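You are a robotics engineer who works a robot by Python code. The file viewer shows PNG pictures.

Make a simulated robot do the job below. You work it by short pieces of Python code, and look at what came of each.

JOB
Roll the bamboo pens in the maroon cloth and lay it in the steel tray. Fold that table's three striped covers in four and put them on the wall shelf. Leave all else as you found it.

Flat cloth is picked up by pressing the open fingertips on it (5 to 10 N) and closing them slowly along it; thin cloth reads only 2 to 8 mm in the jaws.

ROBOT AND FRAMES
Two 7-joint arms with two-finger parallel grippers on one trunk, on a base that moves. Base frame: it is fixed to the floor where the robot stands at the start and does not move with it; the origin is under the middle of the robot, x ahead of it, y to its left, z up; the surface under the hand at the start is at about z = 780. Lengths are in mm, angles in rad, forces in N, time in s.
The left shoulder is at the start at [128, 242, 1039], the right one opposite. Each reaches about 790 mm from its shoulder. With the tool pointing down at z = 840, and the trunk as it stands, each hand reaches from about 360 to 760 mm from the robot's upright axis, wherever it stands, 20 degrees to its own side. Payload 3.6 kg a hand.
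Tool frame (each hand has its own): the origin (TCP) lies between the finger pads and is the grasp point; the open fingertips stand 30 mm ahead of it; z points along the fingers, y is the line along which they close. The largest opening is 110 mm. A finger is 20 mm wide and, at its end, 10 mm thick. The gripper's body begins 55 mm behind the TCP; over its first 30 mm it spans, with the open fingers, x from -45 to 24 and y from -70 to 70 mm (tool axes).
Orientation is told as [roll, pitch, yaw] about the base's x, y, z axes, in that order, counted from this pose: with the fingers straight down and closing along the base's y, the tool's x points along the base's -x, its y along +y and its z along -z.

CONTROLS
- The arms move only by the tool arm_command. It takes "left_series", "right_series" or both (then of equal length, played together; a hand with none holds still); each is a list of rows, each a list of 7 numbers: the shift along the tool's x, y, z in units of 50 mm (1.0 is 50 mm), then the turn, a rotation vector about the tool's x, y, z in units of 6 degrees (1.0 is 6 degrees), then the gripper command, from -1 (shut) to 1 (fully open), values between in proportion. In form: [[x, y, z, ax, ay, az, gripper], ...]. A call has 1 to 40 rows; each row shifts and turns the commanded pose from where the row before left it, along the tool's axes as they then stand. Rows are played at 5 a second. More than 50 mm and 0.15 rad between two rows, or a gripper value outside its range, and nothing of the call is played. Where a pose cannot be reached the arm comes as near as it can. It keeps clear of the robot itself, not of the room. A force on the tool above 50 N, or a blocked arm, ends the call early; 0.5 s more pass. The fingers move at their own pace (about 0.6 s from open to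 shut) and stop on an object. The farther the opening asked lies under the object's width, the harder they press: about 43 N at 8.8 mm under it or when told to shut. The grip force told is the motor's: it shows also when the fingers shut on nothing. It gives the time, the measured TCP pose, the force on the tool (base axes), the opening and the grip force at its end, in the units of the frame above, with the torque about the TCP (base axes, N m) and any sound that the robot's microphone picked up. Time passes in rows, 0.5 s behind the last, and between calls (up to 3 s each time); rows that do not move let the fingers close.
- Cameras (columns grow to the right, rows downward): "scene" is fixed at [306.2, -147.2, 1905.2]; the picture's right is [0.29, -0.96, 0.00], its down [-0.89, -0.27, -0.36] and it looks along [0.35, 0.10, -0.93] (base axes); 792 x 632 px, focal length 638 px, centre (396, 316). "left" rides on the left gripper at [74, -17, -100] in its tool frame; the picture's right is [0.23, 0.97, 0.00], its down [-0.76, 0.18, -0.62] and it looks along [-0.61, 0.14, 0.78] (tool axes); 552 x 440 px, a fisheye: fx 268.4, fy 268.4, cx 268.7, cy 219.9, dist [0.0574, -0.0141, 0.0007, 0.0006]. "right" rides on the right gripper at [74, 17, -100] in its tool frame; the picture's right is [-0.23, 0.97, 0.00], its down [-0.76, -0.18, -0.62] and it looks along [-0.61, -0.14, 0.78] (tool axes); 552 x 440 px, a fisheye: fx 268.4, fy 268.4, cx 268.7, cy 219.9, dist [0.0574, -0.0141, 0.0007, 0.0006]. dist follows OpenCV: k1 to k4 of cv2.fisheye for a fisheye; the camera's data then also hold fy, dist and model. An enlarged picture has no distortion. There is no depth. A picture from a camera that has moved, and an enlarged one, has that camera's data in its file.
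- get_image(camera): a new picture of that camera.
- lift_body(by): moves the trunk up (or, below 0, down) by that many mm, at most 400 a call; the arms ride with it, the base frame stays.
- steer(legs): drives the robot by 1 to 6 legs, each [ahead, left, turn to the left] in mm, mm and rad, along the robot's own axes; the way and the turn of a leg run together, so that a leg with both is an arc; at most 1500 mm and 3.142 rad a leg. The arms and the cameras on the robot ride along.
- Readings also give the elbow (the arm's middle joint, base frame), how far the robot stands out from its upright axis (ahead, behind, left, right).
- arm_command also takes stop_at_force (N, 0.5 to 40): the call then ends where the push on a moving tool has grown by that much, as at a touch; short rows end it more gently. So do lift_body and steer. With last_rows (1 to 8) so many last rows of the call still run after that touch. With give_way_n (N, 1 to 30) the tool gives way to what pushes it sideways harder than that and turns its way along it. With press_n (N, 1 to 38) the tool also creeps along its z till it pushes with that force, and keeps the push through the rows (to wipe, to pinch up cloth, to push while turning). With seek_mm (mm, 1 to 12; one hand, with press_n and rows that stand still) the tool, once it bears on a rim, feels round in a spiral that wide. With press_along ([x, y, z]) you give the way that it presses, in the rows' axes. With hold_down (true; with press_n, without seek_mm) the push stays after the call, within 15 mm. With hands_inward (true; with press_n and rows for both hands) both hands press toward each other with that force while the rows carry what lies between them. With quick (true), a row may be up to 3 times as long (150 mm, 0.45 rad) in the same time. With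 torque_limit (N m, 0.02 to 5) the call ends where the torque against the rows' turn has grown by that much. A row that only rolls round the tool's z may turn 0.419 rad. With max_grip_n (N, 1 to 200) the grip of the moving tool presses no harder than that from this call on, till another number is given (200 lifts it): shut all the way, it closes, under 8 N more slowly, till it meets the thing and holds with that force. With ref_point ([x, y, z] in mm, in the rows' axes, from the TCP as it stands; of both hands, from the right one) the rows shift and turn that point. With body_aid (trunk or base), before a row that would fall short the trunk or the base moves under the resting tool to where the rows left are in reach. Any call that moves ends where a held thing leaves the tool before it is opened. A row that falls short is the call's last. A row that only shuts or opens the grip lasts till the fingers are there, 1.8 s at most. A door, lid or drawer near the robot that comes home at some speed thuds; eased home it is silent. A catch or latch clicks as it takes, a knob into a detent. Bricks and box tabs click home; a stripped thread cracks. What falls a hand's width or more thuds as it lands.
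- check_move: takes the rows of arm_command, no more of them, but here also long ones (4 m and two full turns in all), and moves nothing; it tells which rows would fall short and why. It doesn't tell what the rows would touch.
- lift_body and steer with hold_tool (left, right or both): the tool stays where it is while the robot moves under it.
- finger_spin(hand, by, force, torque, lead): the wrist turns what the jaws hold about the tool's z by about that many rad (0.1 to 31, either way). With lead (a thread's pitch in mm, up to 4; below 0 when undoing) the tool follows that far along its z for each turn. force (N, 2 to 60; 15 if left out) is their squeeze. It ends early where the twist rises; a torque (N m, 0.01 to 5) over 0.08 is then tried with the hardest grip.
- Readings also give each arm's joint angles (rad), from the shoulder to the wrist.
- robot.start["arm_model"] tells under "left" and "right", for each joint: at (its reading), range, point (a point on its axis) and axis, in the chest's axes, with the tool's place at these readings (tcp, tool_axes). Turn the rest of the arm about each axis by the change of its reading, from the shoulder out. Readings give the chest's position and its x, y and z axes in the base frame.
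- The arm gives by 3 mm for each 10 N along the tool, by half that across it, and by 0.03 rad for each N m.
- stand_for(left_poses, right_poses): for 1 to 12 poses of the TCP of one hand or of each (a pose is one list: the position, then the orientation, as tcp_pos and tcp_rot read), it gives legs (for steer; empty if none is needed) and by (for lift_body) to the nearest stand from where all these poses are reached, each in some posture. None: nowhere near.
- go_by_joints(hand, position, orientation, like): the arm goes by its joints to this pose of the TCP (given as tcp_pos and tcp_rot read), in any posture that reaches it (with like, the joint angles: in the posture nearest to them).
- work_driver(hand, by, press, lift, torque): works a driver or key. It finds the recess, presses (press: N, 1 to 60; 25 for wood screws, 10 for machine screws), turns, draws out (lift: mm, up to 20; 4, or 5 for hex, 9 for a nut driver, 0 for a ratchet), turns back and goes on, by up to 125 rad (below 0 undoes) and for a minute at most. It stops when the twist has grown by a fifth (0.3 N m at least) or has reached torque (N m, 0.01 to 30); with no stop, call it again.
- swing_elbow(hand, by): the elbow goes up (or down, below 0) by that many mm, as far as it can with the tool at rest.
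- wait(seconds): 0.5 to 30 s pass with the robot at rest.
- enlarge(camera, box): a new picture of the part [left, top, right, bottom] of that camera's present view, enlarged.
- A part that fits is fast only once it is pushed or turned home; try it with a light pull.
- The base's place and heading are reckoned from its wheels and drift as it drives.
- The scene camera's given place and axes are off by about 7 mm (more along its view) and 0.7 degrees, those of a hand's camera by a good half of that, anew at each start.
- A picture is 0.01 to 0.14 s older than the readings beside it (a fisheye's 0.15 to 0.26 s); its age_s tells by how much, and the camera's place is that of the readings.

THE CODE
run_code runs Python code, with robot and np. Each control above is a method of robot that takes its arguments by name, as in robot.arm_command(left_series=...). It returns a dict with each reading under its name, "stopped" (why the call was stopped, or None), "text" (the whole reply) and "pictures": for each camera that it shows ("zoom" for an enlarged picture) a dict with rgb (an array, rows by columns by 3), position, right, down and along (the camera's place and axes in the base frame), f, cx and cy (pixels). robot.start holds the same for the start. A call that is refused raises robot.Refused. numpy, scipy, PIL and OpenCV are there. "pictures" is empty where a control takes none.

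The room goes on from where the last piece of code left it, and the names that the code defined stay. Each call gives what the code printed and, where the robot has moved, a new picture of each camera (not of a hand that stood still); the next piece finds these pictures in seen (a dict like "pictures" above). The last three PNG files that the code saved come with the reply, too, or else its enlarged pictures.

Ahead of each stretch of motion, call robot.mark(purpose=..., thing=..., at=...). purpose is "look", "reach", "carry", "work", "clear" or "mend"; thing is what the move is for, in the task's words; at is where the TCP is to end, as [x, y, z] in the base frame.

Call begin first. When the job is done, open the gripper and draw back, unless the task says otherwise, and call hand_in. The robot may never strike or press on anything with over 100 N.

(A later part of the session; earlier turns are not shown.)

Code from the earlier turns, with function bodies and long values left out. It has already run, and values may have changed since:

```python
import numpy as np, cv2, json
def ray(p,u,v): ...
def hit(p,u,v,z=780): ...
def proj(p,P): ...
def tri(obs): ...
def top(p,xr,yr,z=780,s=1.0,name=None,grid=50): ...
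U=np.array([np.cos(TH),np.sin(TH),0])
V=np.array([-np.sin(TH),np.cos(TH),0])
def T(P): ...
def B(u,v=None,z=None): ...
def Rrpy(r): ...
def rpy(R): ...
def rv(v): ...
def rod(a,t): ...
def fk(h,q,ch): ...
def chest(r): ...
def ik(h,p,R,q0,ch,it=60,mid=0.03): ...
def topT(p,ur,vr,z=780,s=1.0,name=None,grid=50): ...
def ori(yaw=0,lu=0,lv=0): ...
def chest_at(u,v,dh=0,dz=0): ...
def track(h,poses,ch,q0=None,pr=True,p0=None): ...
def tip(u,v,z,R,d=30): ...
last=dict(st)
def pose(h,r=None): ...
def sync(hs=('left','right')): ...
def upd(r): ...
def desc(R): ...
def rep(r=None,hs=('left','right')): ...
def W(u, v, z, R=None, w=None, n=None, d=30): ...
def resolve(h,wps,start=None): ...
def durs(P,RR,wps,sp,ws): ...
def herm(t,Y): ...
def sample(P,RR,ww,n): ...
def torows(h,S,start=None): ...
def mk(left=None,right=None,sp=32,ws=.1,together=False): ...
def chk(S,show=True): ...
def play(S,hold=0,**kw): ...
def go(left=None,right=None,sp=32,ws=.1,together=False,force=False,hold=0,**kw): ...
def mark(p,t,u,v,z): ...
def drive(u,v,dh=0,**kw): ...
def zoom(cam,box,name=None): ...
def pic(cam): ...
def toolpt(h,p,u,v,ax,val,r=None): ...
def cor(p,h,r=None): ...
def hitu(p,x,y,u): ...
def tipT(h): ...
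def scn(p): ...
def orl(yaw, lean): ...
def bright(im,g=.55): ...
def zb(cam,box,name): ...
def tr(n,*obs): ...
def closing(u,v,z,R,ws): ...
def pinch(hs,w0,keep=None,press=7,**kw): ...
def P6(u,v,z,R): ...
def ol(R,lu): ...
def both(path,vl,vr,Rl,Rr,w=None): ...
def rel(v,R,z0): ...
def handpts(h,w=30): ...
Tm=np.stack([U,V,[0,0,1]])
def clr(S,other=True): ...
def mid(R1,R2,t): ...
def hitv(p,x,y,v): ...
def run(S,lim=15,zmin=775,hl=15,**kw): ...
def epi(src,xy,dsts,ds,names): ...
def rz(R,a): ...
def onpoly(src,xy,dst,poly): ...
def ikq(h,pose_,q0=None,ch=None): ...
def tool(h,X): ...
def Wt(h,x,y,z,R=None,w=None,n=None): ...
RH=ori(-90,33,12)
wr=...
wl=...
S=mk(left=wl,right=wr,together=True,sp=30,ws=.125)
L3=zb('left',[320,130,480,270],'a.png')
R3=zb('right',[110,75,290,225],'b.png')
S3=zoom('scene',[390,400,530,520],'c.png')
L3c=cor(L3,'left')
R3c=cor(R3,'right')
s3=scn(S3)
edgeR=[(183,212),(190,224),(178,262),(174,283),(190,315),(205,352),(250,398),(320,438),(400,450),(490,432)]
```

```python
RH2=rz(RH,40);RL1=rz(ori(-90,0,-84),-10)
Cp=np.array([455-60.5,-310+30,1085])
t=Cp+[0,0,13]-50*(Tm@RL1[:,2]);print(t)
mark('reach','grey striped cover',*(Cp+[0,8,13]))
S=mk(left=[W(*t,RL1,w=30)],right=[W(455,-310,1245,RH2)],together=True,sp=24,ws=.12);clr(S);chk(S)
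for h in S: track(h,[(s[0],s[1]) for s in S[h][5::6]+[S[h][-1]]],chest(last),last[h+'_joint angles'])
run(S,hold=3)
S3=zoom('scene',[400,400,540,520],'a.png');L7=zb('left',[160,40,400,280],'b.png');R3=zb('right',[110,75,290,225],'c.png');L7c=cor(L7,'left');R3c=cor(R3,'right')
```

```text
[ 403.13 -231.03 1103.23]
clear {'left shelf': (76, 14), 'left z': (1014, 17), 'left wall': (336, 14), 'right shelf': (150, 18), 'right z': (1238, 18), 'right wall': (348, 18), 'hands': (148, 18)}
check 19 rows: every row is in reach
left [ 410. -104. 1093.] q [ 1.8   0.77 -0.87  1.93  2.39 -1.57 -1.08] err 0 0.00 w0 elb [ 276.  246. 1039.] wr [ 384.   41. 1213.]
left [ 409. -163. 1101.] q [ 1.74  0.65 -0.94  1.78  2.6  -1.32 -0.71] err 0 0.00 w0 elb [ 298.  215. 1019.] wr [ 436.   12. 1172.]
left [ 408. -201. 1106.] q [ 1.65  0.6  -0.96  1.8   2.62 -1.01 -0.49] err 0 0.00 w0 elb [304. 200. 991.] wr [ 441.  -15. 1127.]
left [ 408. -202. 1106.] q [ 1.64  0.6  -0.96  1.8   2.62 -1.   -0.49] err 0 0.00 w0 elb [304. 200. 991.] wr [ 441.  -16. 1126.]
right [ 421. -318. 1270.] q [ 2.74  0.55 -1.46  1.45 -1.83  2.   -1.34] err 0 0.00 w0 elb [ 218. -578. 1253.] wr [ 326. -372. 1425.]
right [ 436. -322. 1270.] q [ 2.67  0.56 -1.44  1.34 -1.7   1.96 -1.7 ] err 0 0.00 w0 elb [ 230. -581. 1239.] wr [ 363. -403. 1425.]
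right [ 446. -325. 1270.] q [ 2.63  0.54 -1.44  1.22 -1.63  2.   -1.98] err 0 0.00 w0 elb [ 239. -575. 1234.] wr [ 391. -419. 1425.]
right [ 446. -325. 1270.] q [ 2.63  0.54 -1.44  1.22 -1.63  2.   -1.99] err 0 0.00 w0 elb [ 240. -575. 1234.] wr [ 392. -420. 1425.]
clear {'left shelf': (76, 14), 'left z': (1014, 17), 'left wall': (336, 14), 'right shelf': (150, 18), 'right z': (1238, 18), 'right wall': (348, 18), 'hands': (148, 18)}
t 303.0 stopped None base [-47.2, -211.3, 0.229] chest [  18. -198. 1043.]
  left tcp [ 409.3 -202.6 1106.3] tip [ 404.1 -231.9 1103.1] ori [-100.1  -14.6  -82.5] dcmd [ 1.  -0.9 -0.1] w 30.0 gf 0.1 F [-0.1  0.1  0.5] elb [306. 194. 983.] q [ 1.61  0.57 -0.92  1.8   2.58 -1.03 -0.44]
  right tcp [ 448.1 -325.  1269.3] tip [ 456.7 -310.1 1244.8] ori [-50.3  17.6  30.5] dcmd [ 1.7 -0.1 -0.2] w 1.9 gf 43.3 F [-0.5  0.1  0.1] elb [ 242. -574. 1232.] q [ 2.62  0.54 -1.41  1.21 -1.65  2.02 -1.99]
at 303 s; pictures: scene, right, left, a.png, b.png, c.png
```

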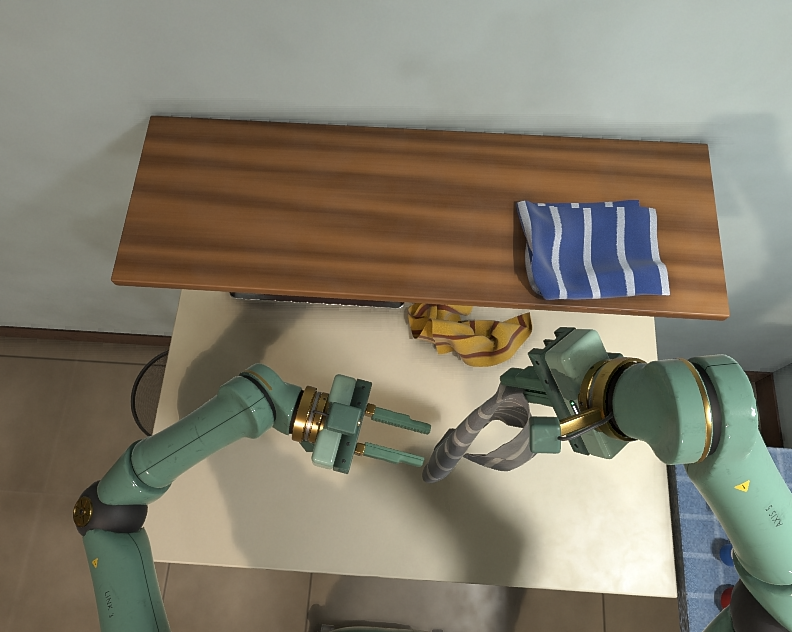

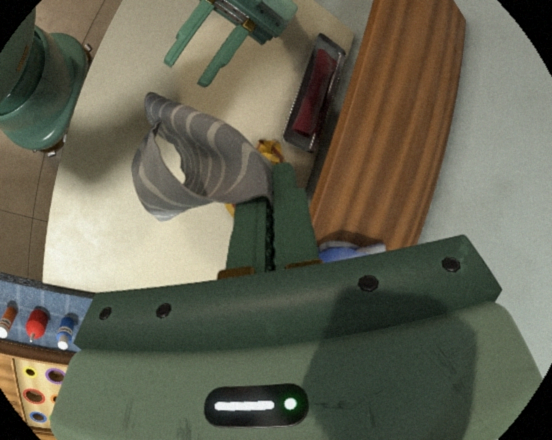

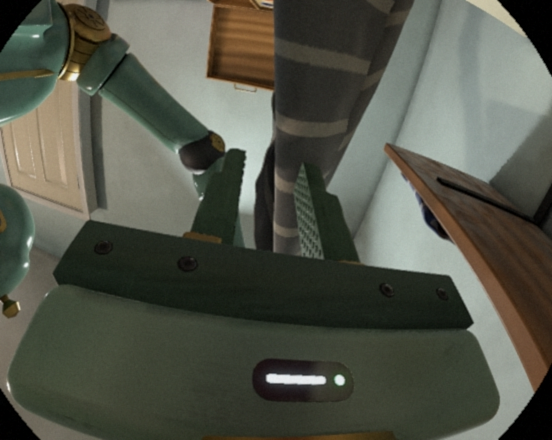

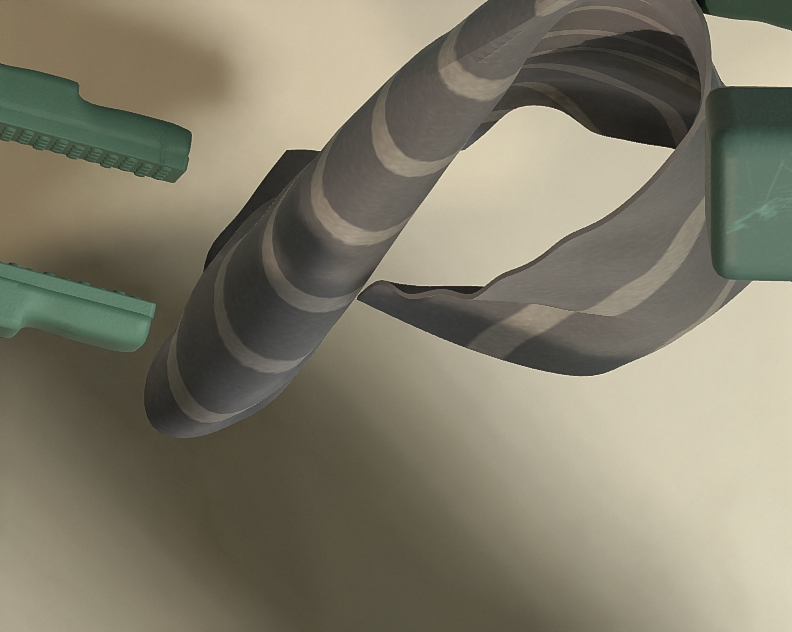

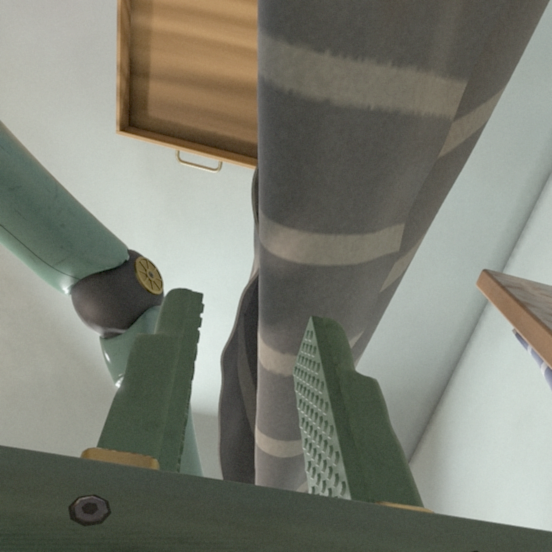

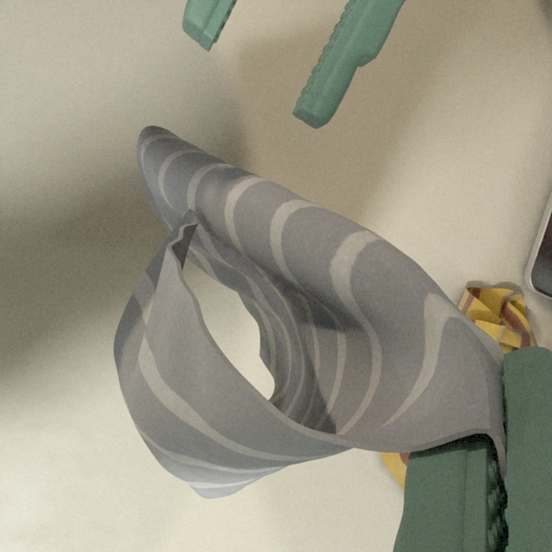

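```python
S3=zoom('scene',[400,400,540,520],'a.png');s3=scn(S3);L8=zb('left',[230,70,330,170],'b.png');L8c=cor(L8,'left')
p,R=pose('left')
for y in (15,-15):
    for x in (10,-10): print((x,y),proj(s3,p+R@[x,y,30]).round())
for xy in [(359,297),(375,283),(420,296),(480,294),(470,345)]: print(xy,T(hit(s3,*xy,z=1085)).round(1),T(hit(s3,*xy,z=1100)).round(1))
tr('C',(s3,359,297),(L7c,256,168));tr('C',(R3c,195,211),(L7c,256,168))
for xy,z in [((400,232),1090),((350,245),1090),((315,200),1090),((450,160),1135),((410,175),1135)]: print('lobe',T(hit(s3,*xy,z=z)).round())
```

```text
(10, 15) [197. 155.]
(-10, 15) [211. 141.]
(10, -15) [170. 276.]
(-10, -15) [183. 265.]
(359, 297) [ 388.8 -274.2 1085. ] [ 386.4 -272.8 1100. ]
(375, 283) [ 392.4 -278.  1085. ] [ 390.  -276.5 1100. ]
(420, 296) [ 390.  -288.9 1085. ] [ 387.6 -287.2 1100. ]
(480, 294) [ 391.4 -303.3 1085. ] [ 389.  -301.4 1100. ]
(470, 345) [ 379.1 -301.1 1085. ] [ 376.9 -299.2 1100. ]
C [ 390.6 -276.1 1062.9] [1.7 1.7]
C [ 395.2 -275.1 1062.9] [6.1 6.1]
lobe [ 404. -283. 1090.]
lobe [ 400. -271. 1090.]
lobe [ 411. -263. 1090.]
lobe [ 413. -290. 1135.]
lobe [ 409. -280. 1135.]
at 303 s; pictures: a.png, b.png
```

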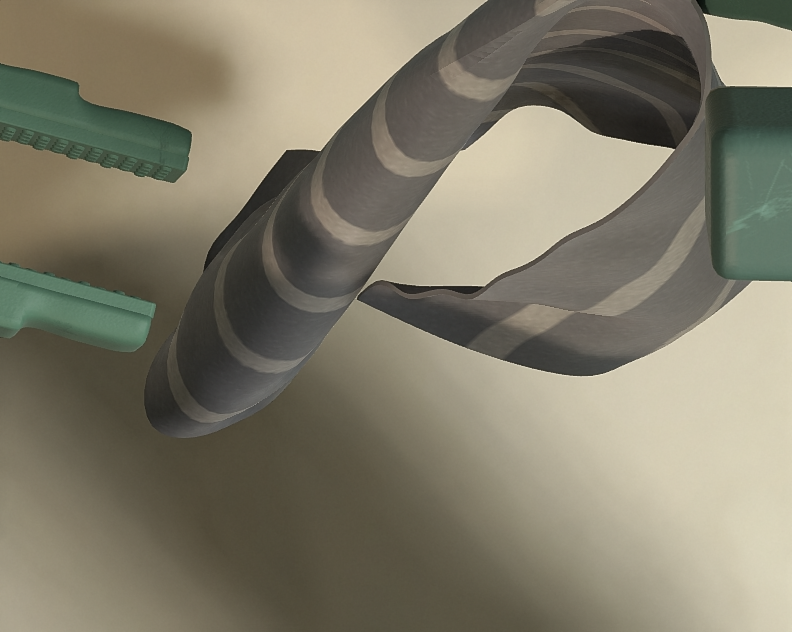

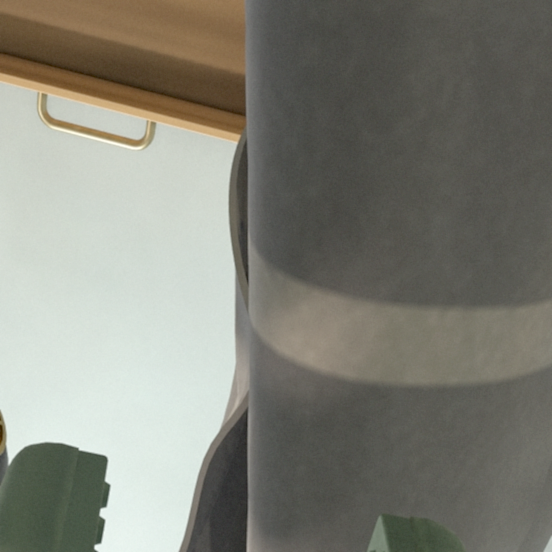

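```python
for xy in [(258,345),(240,300),(245,400)]: print(hitv(L8c,*xy,-280).round())
RL2=rz(ori(-90,0,-79),-3)
run(mk(left=[W(391,-260,1102,RL2,w=24,n=3),W(392,-273,1099.5,RL2,n=2),W(396,-284,1097.5,RL2,n=2),W(394,-302,1094,RL2,n=3)]),hold=2)
S3=zoom('scene',[400,400,540,520],'a.png');L7=zb('left',[190,80,370,260],'b.png');R3=zb('right',[110,75,290,225],'c.png')
```

```text
[ 397. -280. 1088.]
[ 393. -280. 1083.]
[ 397. -280. 1096.]
clear {'left shelf': (90, 0), 'left z': (1016, 9), 'left wall': (349, 0), 'hands': (119, 9)}
t 305.5 stopped None base [-47.2, -211.3, 0.229] chest [  18. -198. 1043.]
  left tcp [ 396.  -273.1 1099.8] tip [ 394.5 -302.5 1094. ] ori [-93.1  -4.2 -78.8] dcmd [ 0.5 -0.5  0.1] w 23.9 gf 0.1 F [-0.2  0.3  0.6] elb [ 324.  164. 1018.] q [ 1.77  0.48 -1.11  1.87  2.2  -0.77 -0.18]
at 307 s; pictures: scene, left, a.png, b.png, c.png
```

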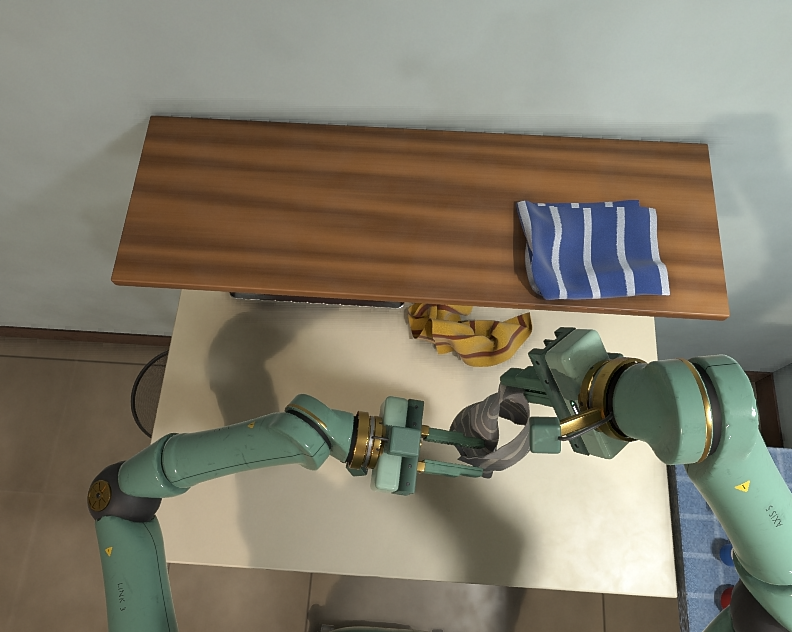

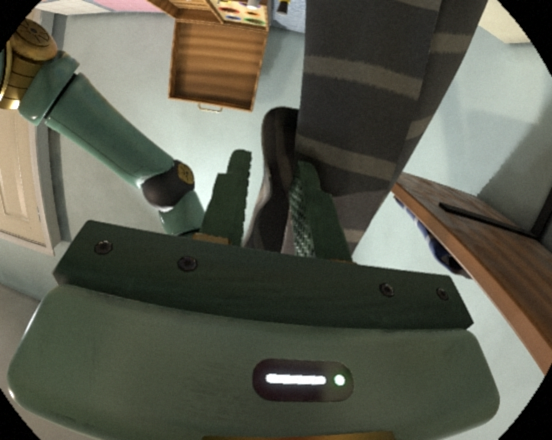

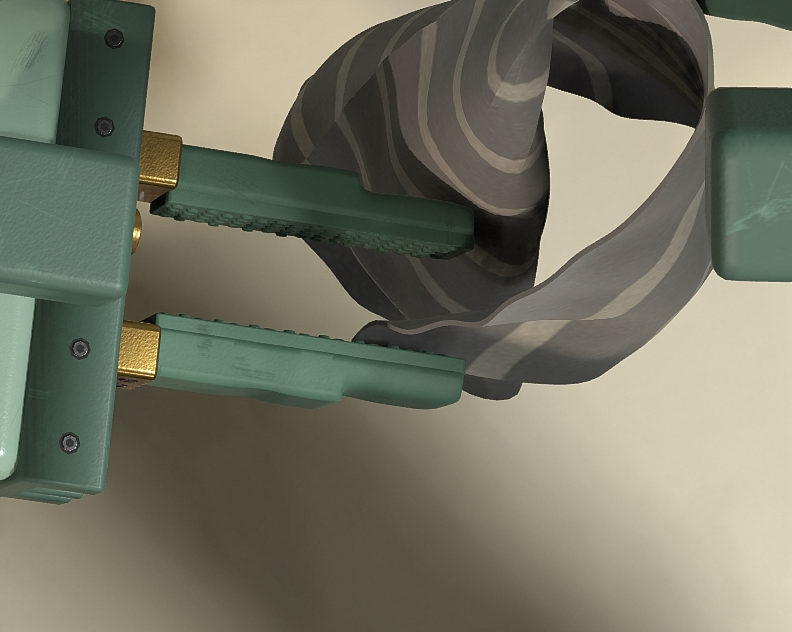

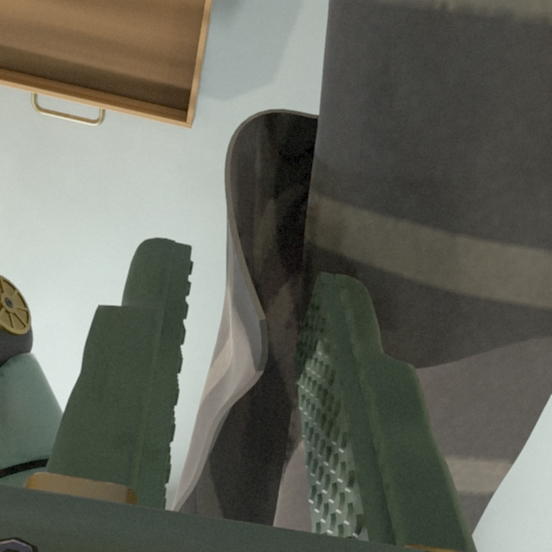

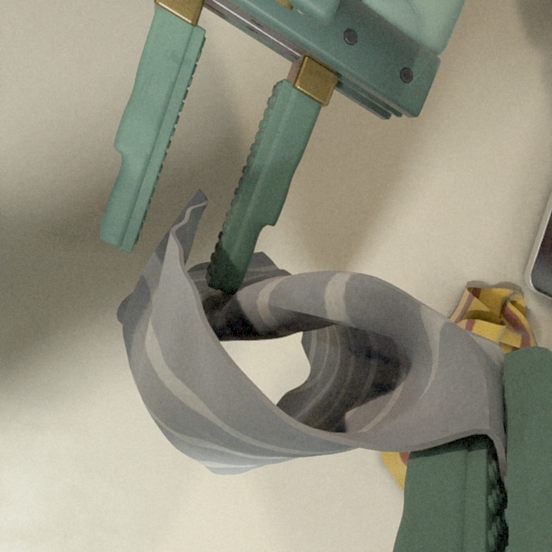

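```python
X=tr('C',(cor(L7,'left'),263,320),(cor(R3,'right'),202,190));print(tool('left',X))
s3=scn(S3);s3['position']=s3['position']+6.6*U-6*V
X=tr('C',(cor(L7,'left'),263,320),(s3,354,338));print(tool('left',X))
X=tr('stripe',(cor(L7,'left'),230,200),(s3,478,372));print(tool('left',X))
```

```text
C [ 397.2 -271.2 1086.4] [2.7 2.7]
[13.5  1.1  0.7]
C [ 390.3 -278.4 1087.4] [5. 5.]
[11.1 -5.5  7.9]
stripe [ 383.4 -310.3 1074.9] [2.5 2.5]
[ 17.1 -10.6  42. ]
at 307 s; pictures: none, as the robot has not moved
```

```python
run(mk(left=[Wt('left',0,-2,-1,w=14,n=1),Wt('left',0,-4,-2,w=0,n=1),Wt('left',0,-5,-3,w=0,n=2)]))
S3=zoom('scene',[400,400,540,520],'a.png');L7=zb('left',[190,80,370,260],'b.png');R3=zb('right',[110,75,290,225],'c.png')
```

```text
clear {'left shelf': (116, 0), 'left z': (1017, 3), 'left wall': (376, 0), 'hands': (120, 0)}
t 309.6 stopped None base [-47.2, -211.3, 0.229] chest [  18. -198. 1044.]
  left tcp [ 391.6 -270.  1100.2] tip [ 390.1 -299.4 1094.4] ori [-93.   -4.1 -78.8] dcmd [ 0.9 -0.6 -0.1] w 1.9 gf 42.6 F [-0.3  0.2  0.4] elb [ 322.  170. 1022.] q [ 1.78  0.5  -1.12  1.89  2.21 -0.75 -0.18]
at 311 s; pictures: scene, left, a.png, b.png, c.png
```

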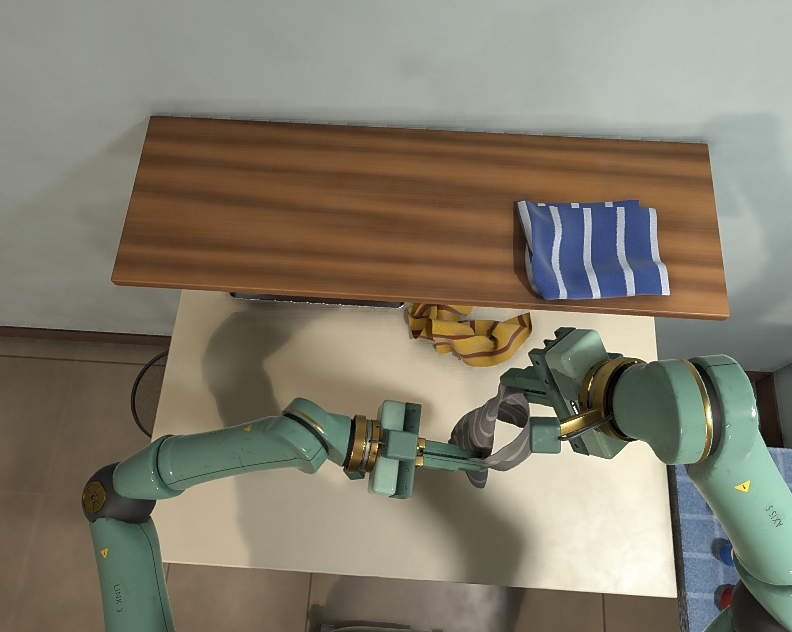

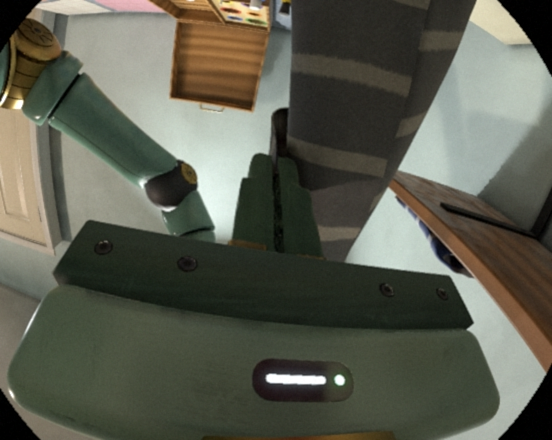

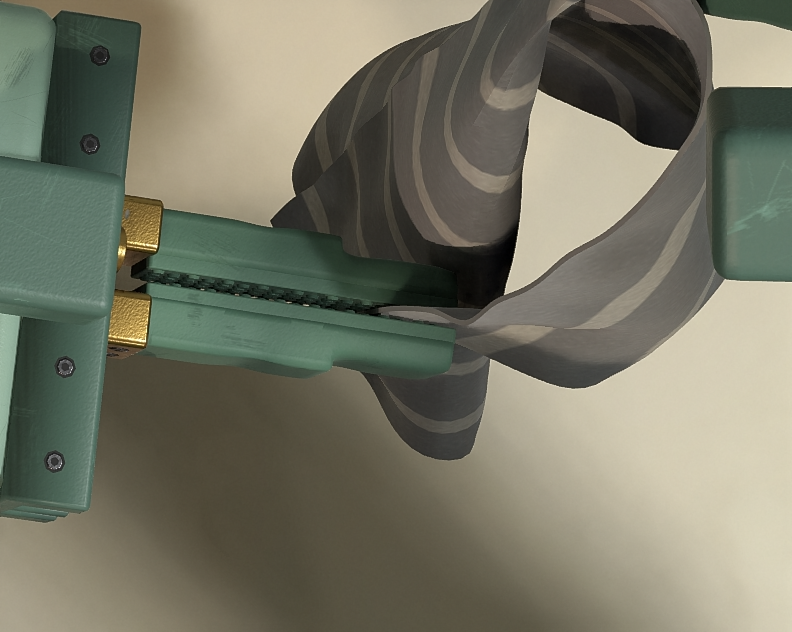

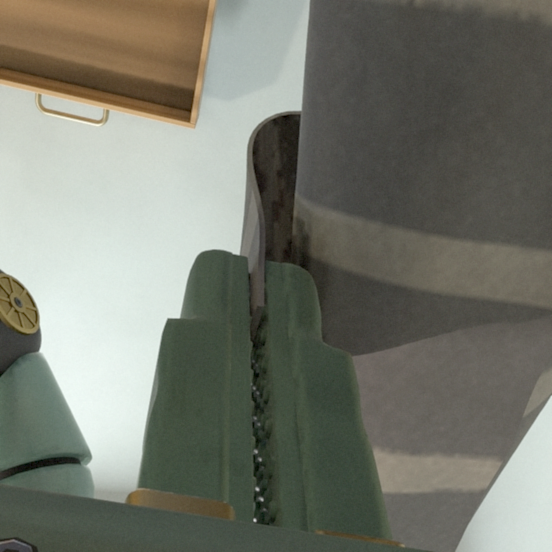

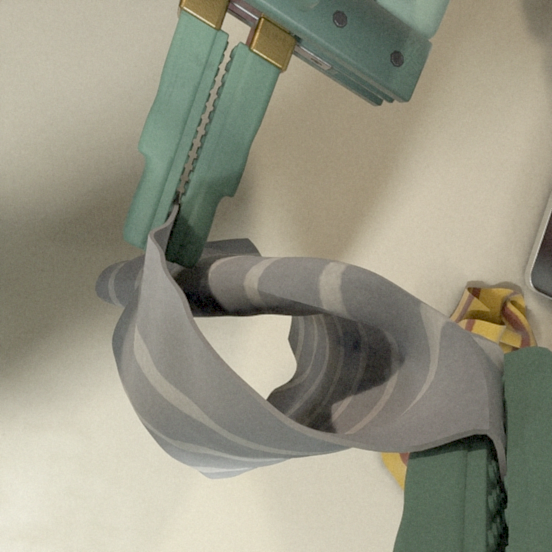

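```python
mark('work','grey striped cover',390,-230,1200)
RLh=ol(ori(-90,0,-8),20);RRh=ol(ori(-90,0,6),20)
wl=[W(380,-235,1115,ori(-90,6,-55)),W(395,-148,1178,RLh)]
wr=[W(435,-318,1220,mid(RH2,RRh,.4)),W(395,-318,1175,RRh)]
S=mk(left=wl,right=wr,together=True,sp=24,ws=.11)
print([round(np.linalg.norm((a[0]+25*a[1][:,2])-(b[0]+25*b[1][:,2]))) for a,b in zip(S['left'],S['right'])])
run(S,hold=3)
S3=zoom('scene',[300,370,560,560],'a.png');L7=zb('left',[100,0,420,260],'b.png');R3=zb('right',[100,0,420,260],'c.png')
```

```text
[166, 162, 158, 154, 151, 149, 146, 144, 144, 146, 151, 158, 164, 169, 171]
clear {'left shelf': (121, 0), 'left z': (1020, 0), 'left wall': (381, 0), 'right shelf': (149, 1), 'right z': (1171, 14), 'right wall': (349, 0), 'hands': (54, 14)}
t 314.6 stopped None base [-47.2, -211.4, 0.229] chest [  17. -198. 1044.]
  left tcp [ 384.8 -144.3 1205.7] tip [ 395.  -148.3 1177.8] ori [-91.2  20.   -7.9] dcmd [-0.  -0.4 -0.2] w 1.9 gf 43.4 F [ 0.  -0.3  0.2] elb [ 239.  131. 1260.] q [ 2.7   0.37 -1.48  1.52  2.78 -2.12  0.4 ]
  right tcp [ 386.  -322.2 1203. ] tip [ 396.1 -318.9 1174.9] ori [-89.   19.7   6.4] dcmd [ 1.2 -1.1 -0. ] w 1.9 gf 43.1 F [-0.3 -0.1  0.2] elb [ 221. -579. 1249.] q [ 2.73  0.56 -1.53  1.62 -1.83  2.17 -1.18]
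at 316 s; pictures: scene, right, left, a.png, b.png, c.png
```

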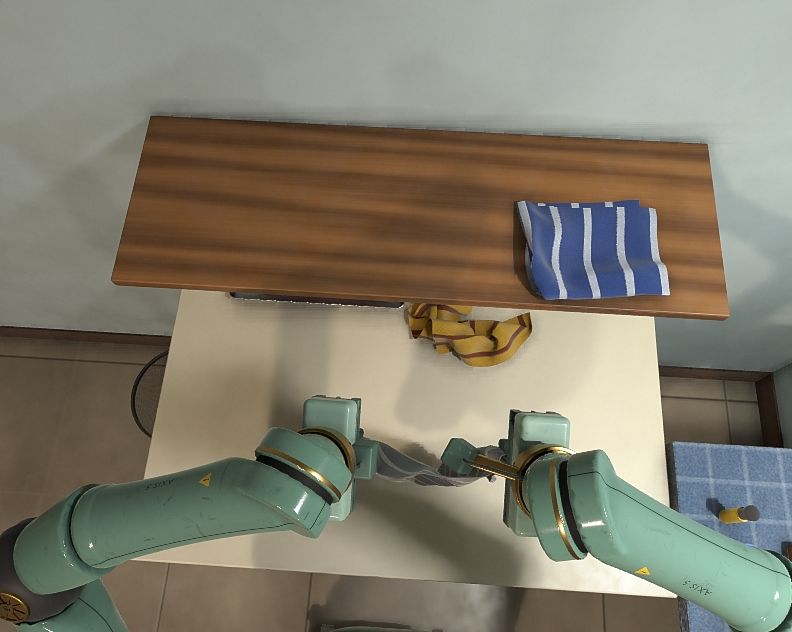

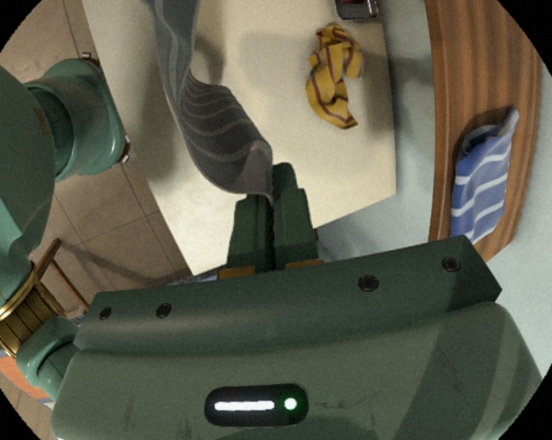

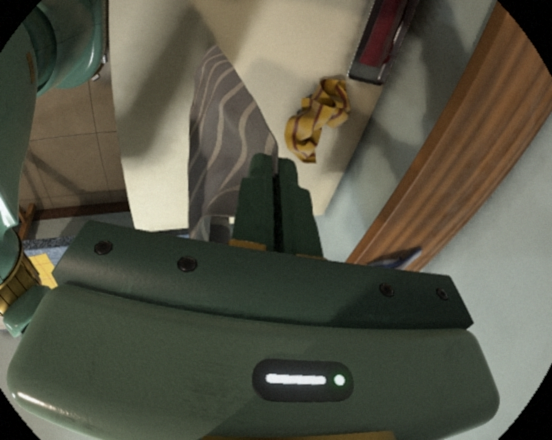

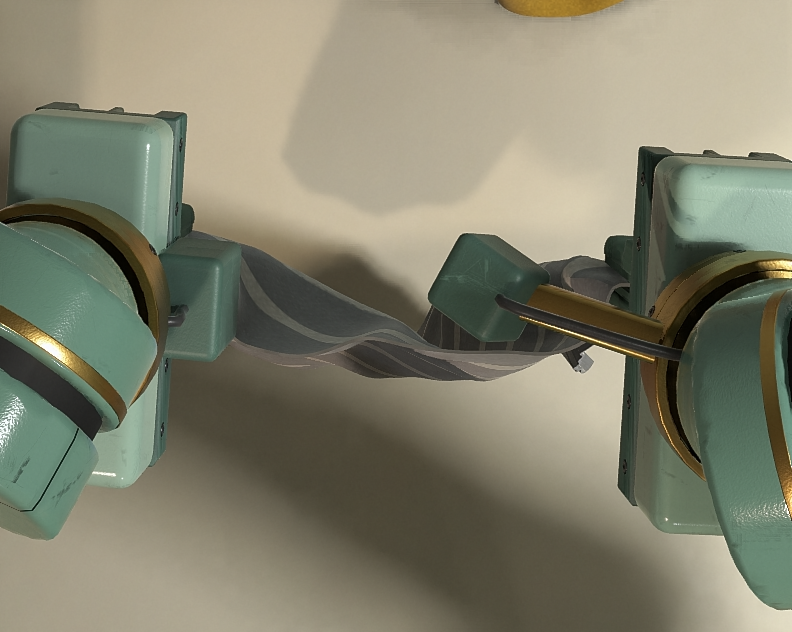

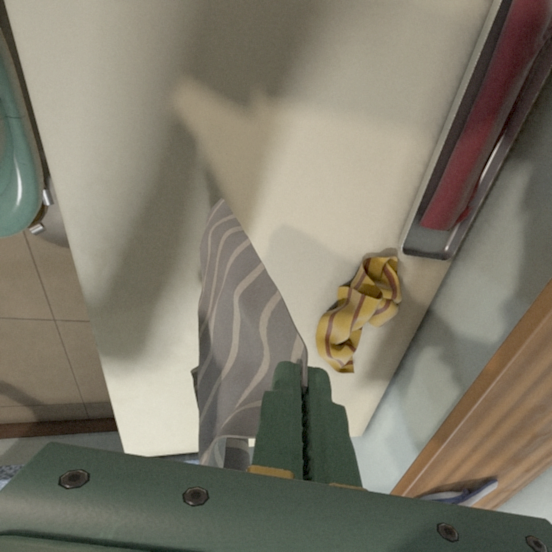

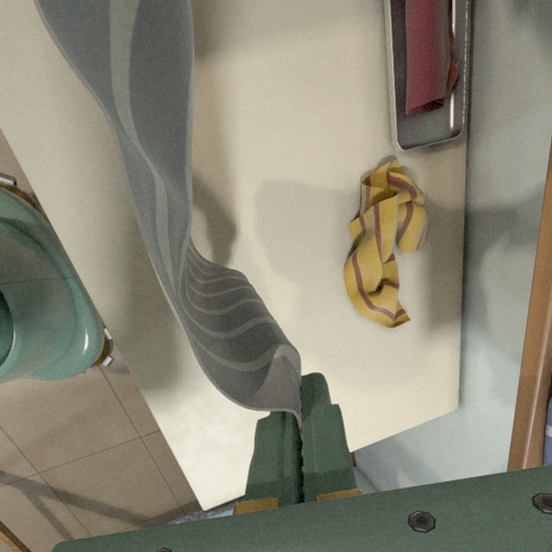

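```python
run(mk(left=[W(395,-140,1178,RLh,n=3)],right=[W(395,-326,1175,RRh,n=3)],together=True),hold=3)
S3=zoom('scene',[340,400,520,520],'a.png');L7=zb('left',[150,20,330,260],'b.png');R3=zb('right',[130,20,330,220],'c.png')
```

```text
clear {'left shelf': (175, 2), 'left z': (1173, 0), 'left wall': (412, 0), 'right shelf': (174, 0), 'right z': (1171, 2), 'right wall': (413, 2), 'hands': (58, 0)}
t 317.9 stopped None base [-47.2, -211.3, 0.229] chest [  17. -198. 1044.]
  left tcp [ 385.3 -136.2 1205.6] tip [ 395.5 -140.2 1177.7] ori [-91.2  20.   -7.9] dcmd [ 0.5 -0.3 -0.3] w 1.9 gf 42.9 F [-0.2 -0.5  0.2] elb [ 238.  138. 1258.] q [ 2.7   0.39 -1.48  1.53  2.79 -2.13  0.39]
  right tcp [ 386.2 -329.6 1203.3] tip [ 396.3 -326.4 1175.2] ori [-89.   19.7   6.4] dcmd [ 1.5 -0.5  0.3] w 1.9 gf 42.7 F [-0.4  0.2  0.1] elb [ 218. -585. 1248.] q [ 2.73  0.58 -1.54  1.63 -1.83  2.18 -1.2 ]
at 319 s; pictures: scene, right, left, a.png, b.png, c.png
```

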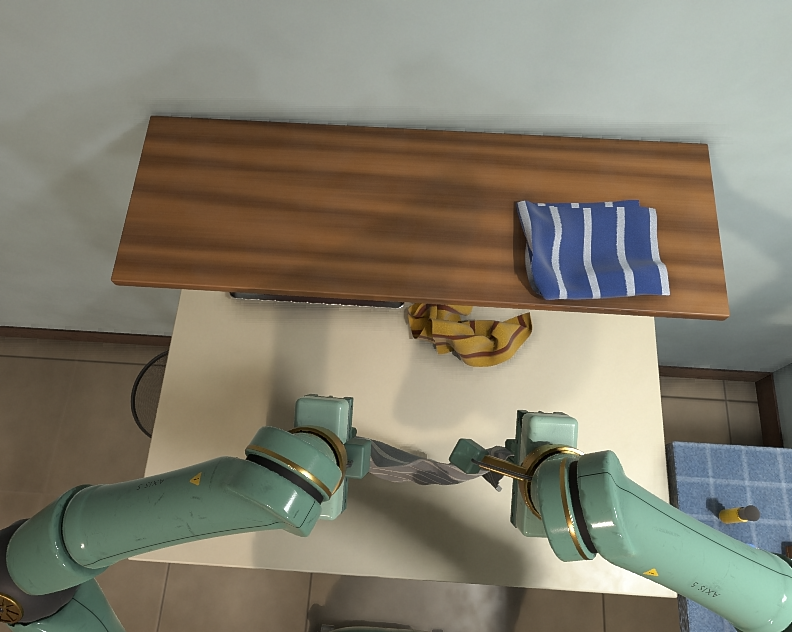

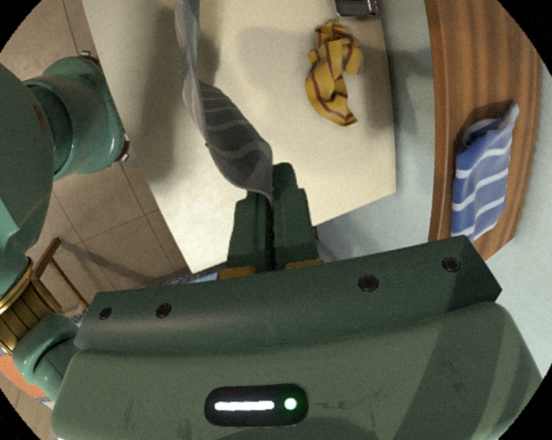

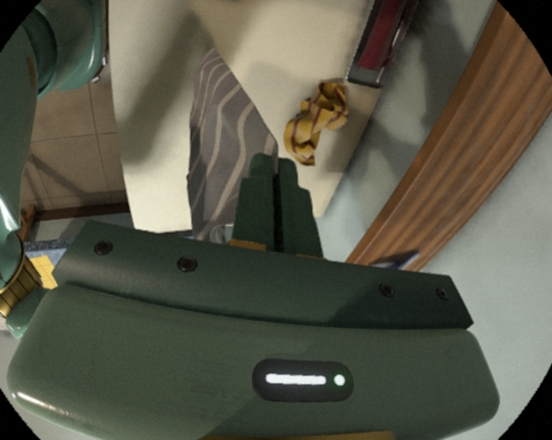

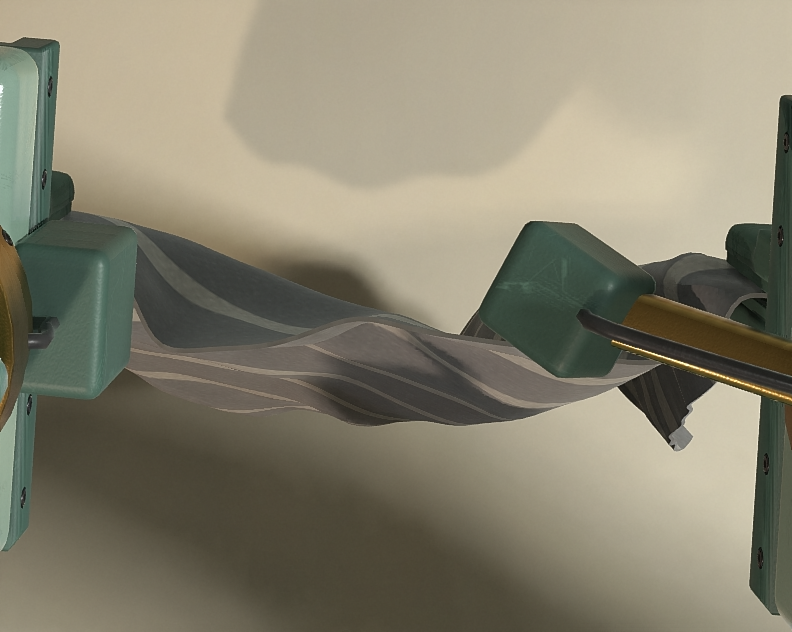

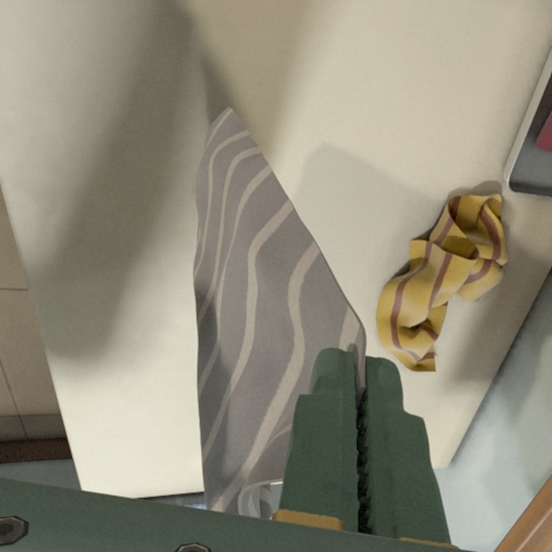

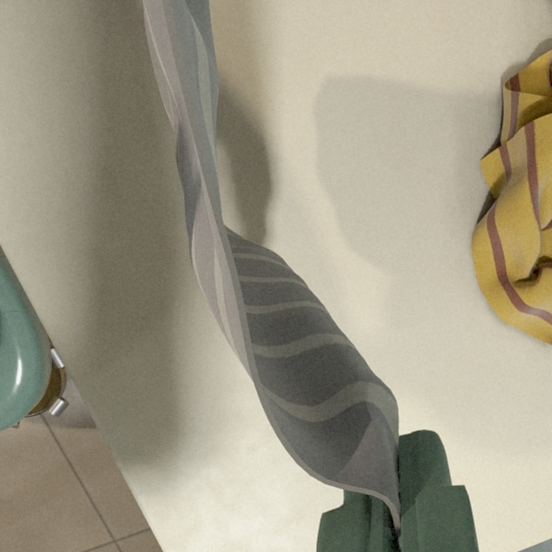

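```python
R3=zb('right',[120,0,300,40],'c.png');R3c=cor(R3,'right')
s3=scn(S3);s3['position']=s3['position']+6.6*U-6*V
epi(s3,[(137,310),(180,348),(270,340),(370,321),(480,340),(660,358),(735,305)],[R3c],list(range(720,830,10)),['a.png'])
R4=zb('right',[100,0,440,260],'b.png')
```

```text
0 [(720, [369.0, -169.0, 1194.0]), (740, [372.0, -168.0, 1174.0]), (760, [375.0, -167.0, 1154.0]), (780, [378.0, -166.0, 1134.0]), (800, [381.0, -165.0, 1115.0]), (820, [384.0, -164.0, 1095.0])]
1 [(720, [361.0, -181.0, 1192.0]), (740, [363.0, -180.0, 1172.0]), (760, [366.0, -179.0, 1152.0]), (780, [369.0, -179.0, 1133.0]), (800, [371.0, -178.0, 1113.0]), (820, [374.0, -177.0, 1093.0])]
2 [(720, [364.0, -203.0, 1192.0]), (740, [367.0, -203.0, 1172.0]), (760, [370.0, -203.0, 1153.0]), (780, [372.0, -203.0, 1133.0]), (800, [375.0, -203.0, 1113.0]), (820, [378.0, -203.0, 1093.0])]
3 [(720, [370.0, -227.0, 1194.0]), (740, [373.0, -228.0, 1174.0]), (760, [376.0, -229.0, 1154.0]), (780, [379.0, -230.0, 1134.0]), (800, [382.0, -230.0, 1114.0]), (820, [385.0, -231.0, 1095.0])]
4 [(720, [367.0, -255.0, 1195.0]), (740, [370.0, -256.0, 1175.0]), (760, [373.0, -258.0, 1155.0]), (780, [376.0, -259.0, 1135.0]), (800, [379.0, -261.0, 1116.0]), (820, [381.0, -262.0, 1096.0])]
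5 [(720, [365.0, -299.0, 1199.0]), (740, [368.0, -302.0, 1179.0]), (760, [371.0, -305.0, 1160.0]), (780, [373.0, -307.0, 1140.0]), (800, [376.0, -310.0, 1120.0]), (820, [379.0, -313.0, 1101.0])]
6 [(720, [378.0, -317.0, 1203.0]), (740, [381.0, -320.0, 1184.0]), (760, [385.0, -323.0, 1165.0]), (780, [388.0, -326.0, 1145.0]), (800, [391.0, -330.0, 1126.0]), (820, [394.0, -333.0, 1106.0])]
at 320 s; pictures: c.png, a.png, b.png
```

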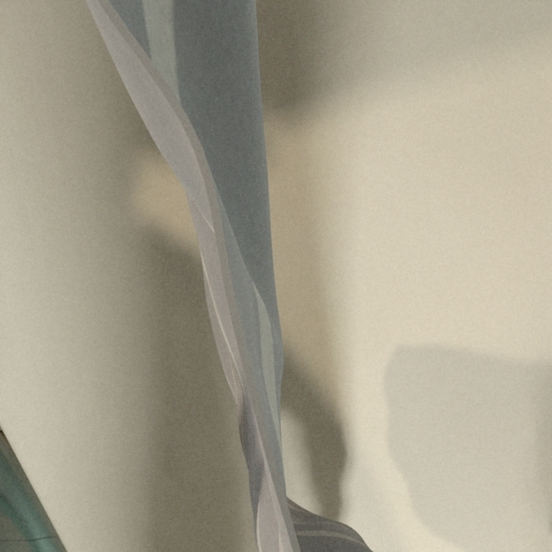

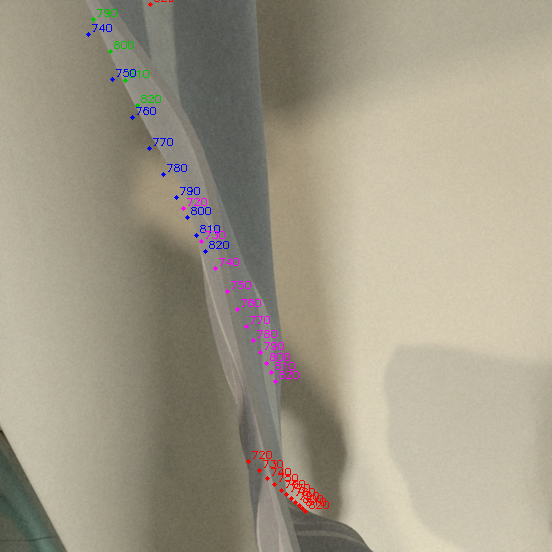

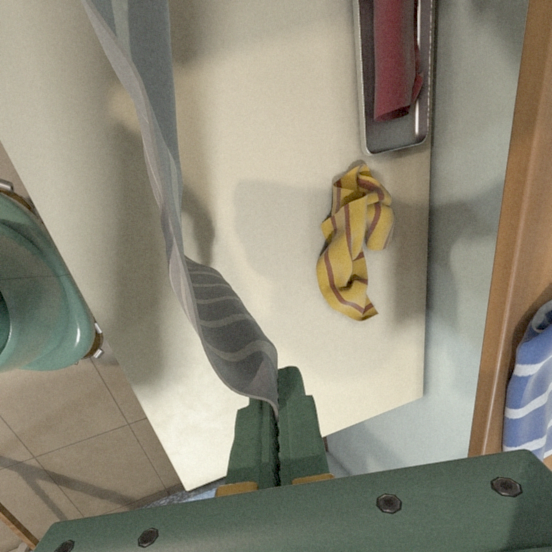

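```python
run(mk(left=[W(395,-131,1178,RLh,n=6)],right=[W(395,-335,1175,RRh,n=6)],together=True),hold=2,stop_at_force=2)
S3=zoom('scene',[340,400,520,520],'a.png');L7=zb('left',[150,20,330,260],'b.png');R3=zb('right',[130,20,330,220],'c.png')
```

```text
clear {'left shelf': (175, 5), 'left z': (1173, 0), 'left wall': (412, 0), 'right shelf': (174, 0), 'right z': (1171, 5), 'right wall': (413, 5), 'hands': (71, 0)}
t 321.7 stopped None base [-47.2, -211.3, 0.229] chest [  17. -198. 1044.]
  left tcp [ 385.3 -127.4 1205.3] tip [ 395.5 -131.5 1177.4] ori [-91.2  20.   -7.9] dcmd [ 0.5 -0.6 -0.6] w 1.9 gf 42.4 F [-0.2 -0.4  0.3] elb [ 236.  145. 1257.] q [ 2.7   0.42 -1.48  1.55  2.79 -2.13  0.39]
  right tcp [ 385.9 -338.7 1203.1] tip [ 396.  -335.4 1175. ] ori [-89.   19.7   6.4] dcmd [ 1.1 -0.6  0.1] w 1.9 gf 42.7 F [-0.4  0.2  0.1] elb [ 214. -592. 1246.] q [ 2.74  0.6  -1.54  1.64 -1.83  2.18 -1.22]
at 322 s; pictures: scene, right, left, a.png, b.png, c.png
```

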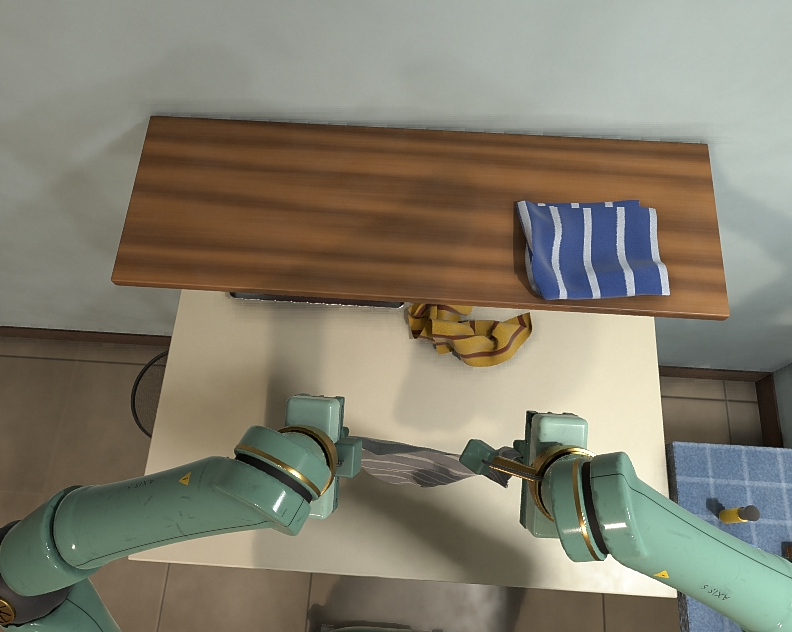

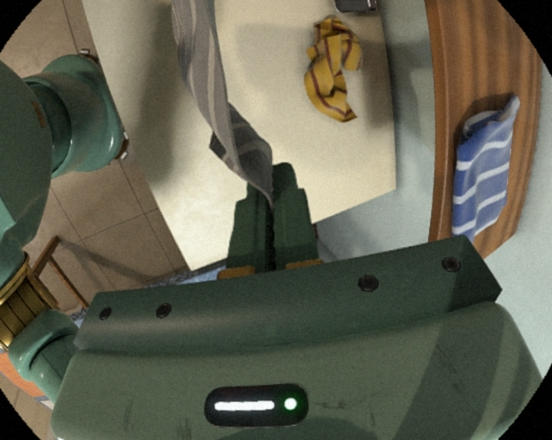

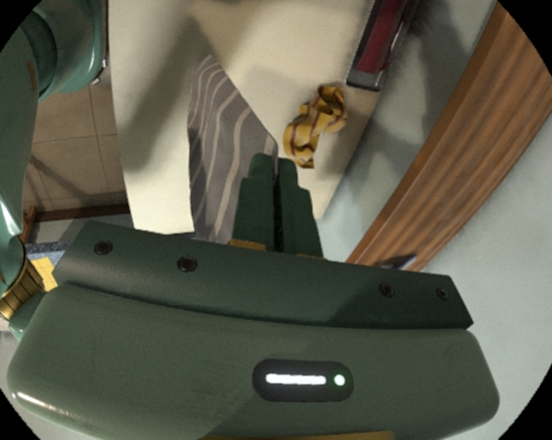

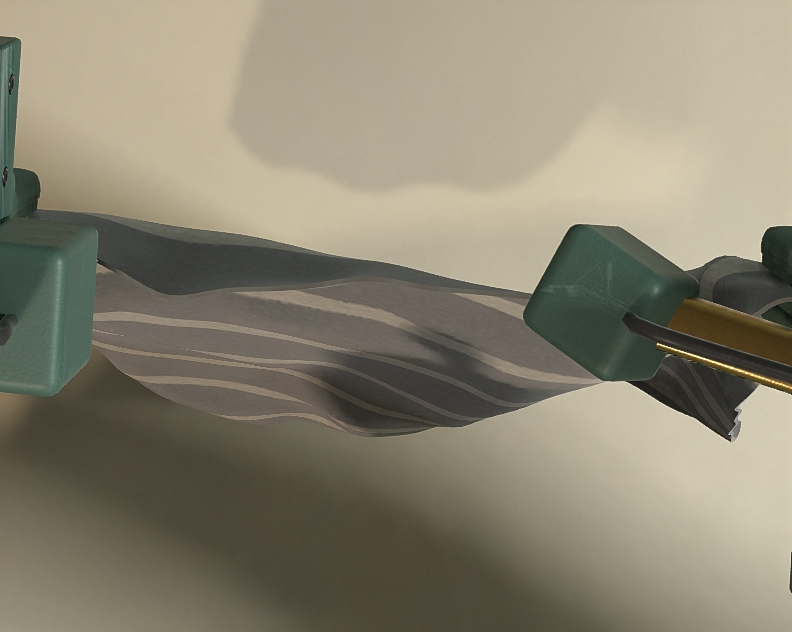

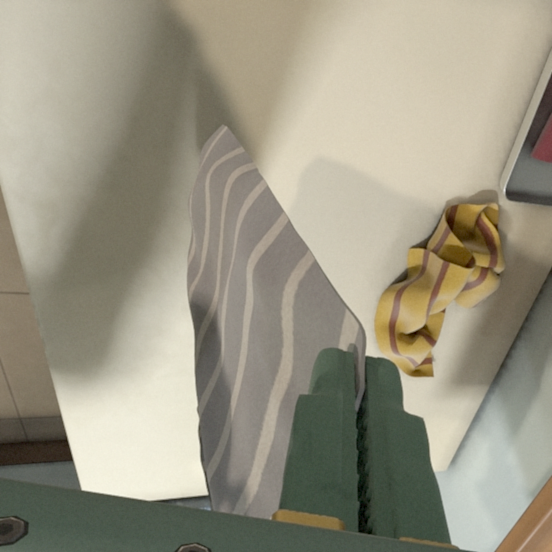

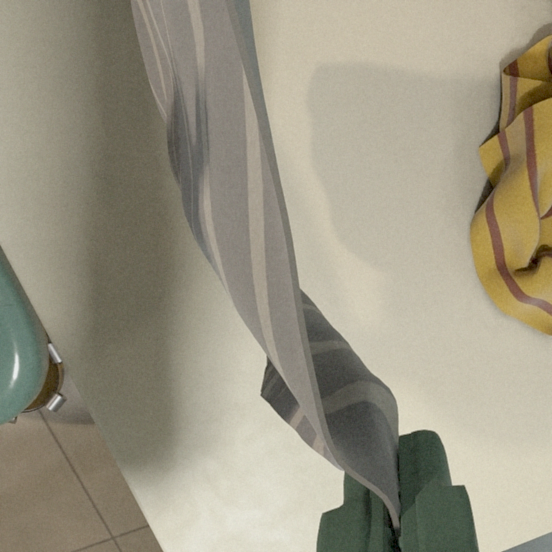

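```python
RRh=ol(ori(-90,0,-14),20);RLh=ol(ori(-90,0,-12),20)
run(mk(left=[W(395,-127,1178,RLh,n=6)],right=[W(395,-348,1175,RRh,n=6)],together=True),hold=2,stop_at_force=2)
S3=zoom('scene',[330,400,530,520],'a.png');L7=zb('left',[150,20,330,260],'b.png');R3=zb('right',[130,0,330,220],'c.png')
```

```text
clear {'left shelf': (175, 5), 'left z': (1173, 5), 'left wall': (411, 4), 'right shelf': (174, 5), 'right z': (1169, 4), 'right wall': (411, 5), 'hands': (64, 5)}
t 323.6 stopped None base [-47.2, -211.4, 0.229] chest [  17. -198. 1044.]
  left tcp [ 385.1 -121.2 1204.8] tip [ 395.2 -127.4 1177.2] ori [-92.2  19.8 -12.1] dcmd [ 0.1 -0.5 -0.8] w 1.9 gf 42.8 F [-0.1 -0.4  0.2] elb [ 239.  161. 1245.] q [ 2.66  0.47 -1.43  1.59  2.75 -2.08  0.36]
  right tcp [ 385.9 -342.1 1202. ] tip [ 395.9 -349.4 1174.7] ori [-92.6  19.6 -14.5] dcmd [ 0.9 -1.3 -0.4] w 1.9 gf 43.1 F [-0.2  0.   0.3] elb [ 193. -540. 1290.] q [ 2.91  0.42 -1.8   1.57 -1.96  2.37 -1.37]
at 324 s; pictures: scene, right, left, a.png, b.png, c.png
```

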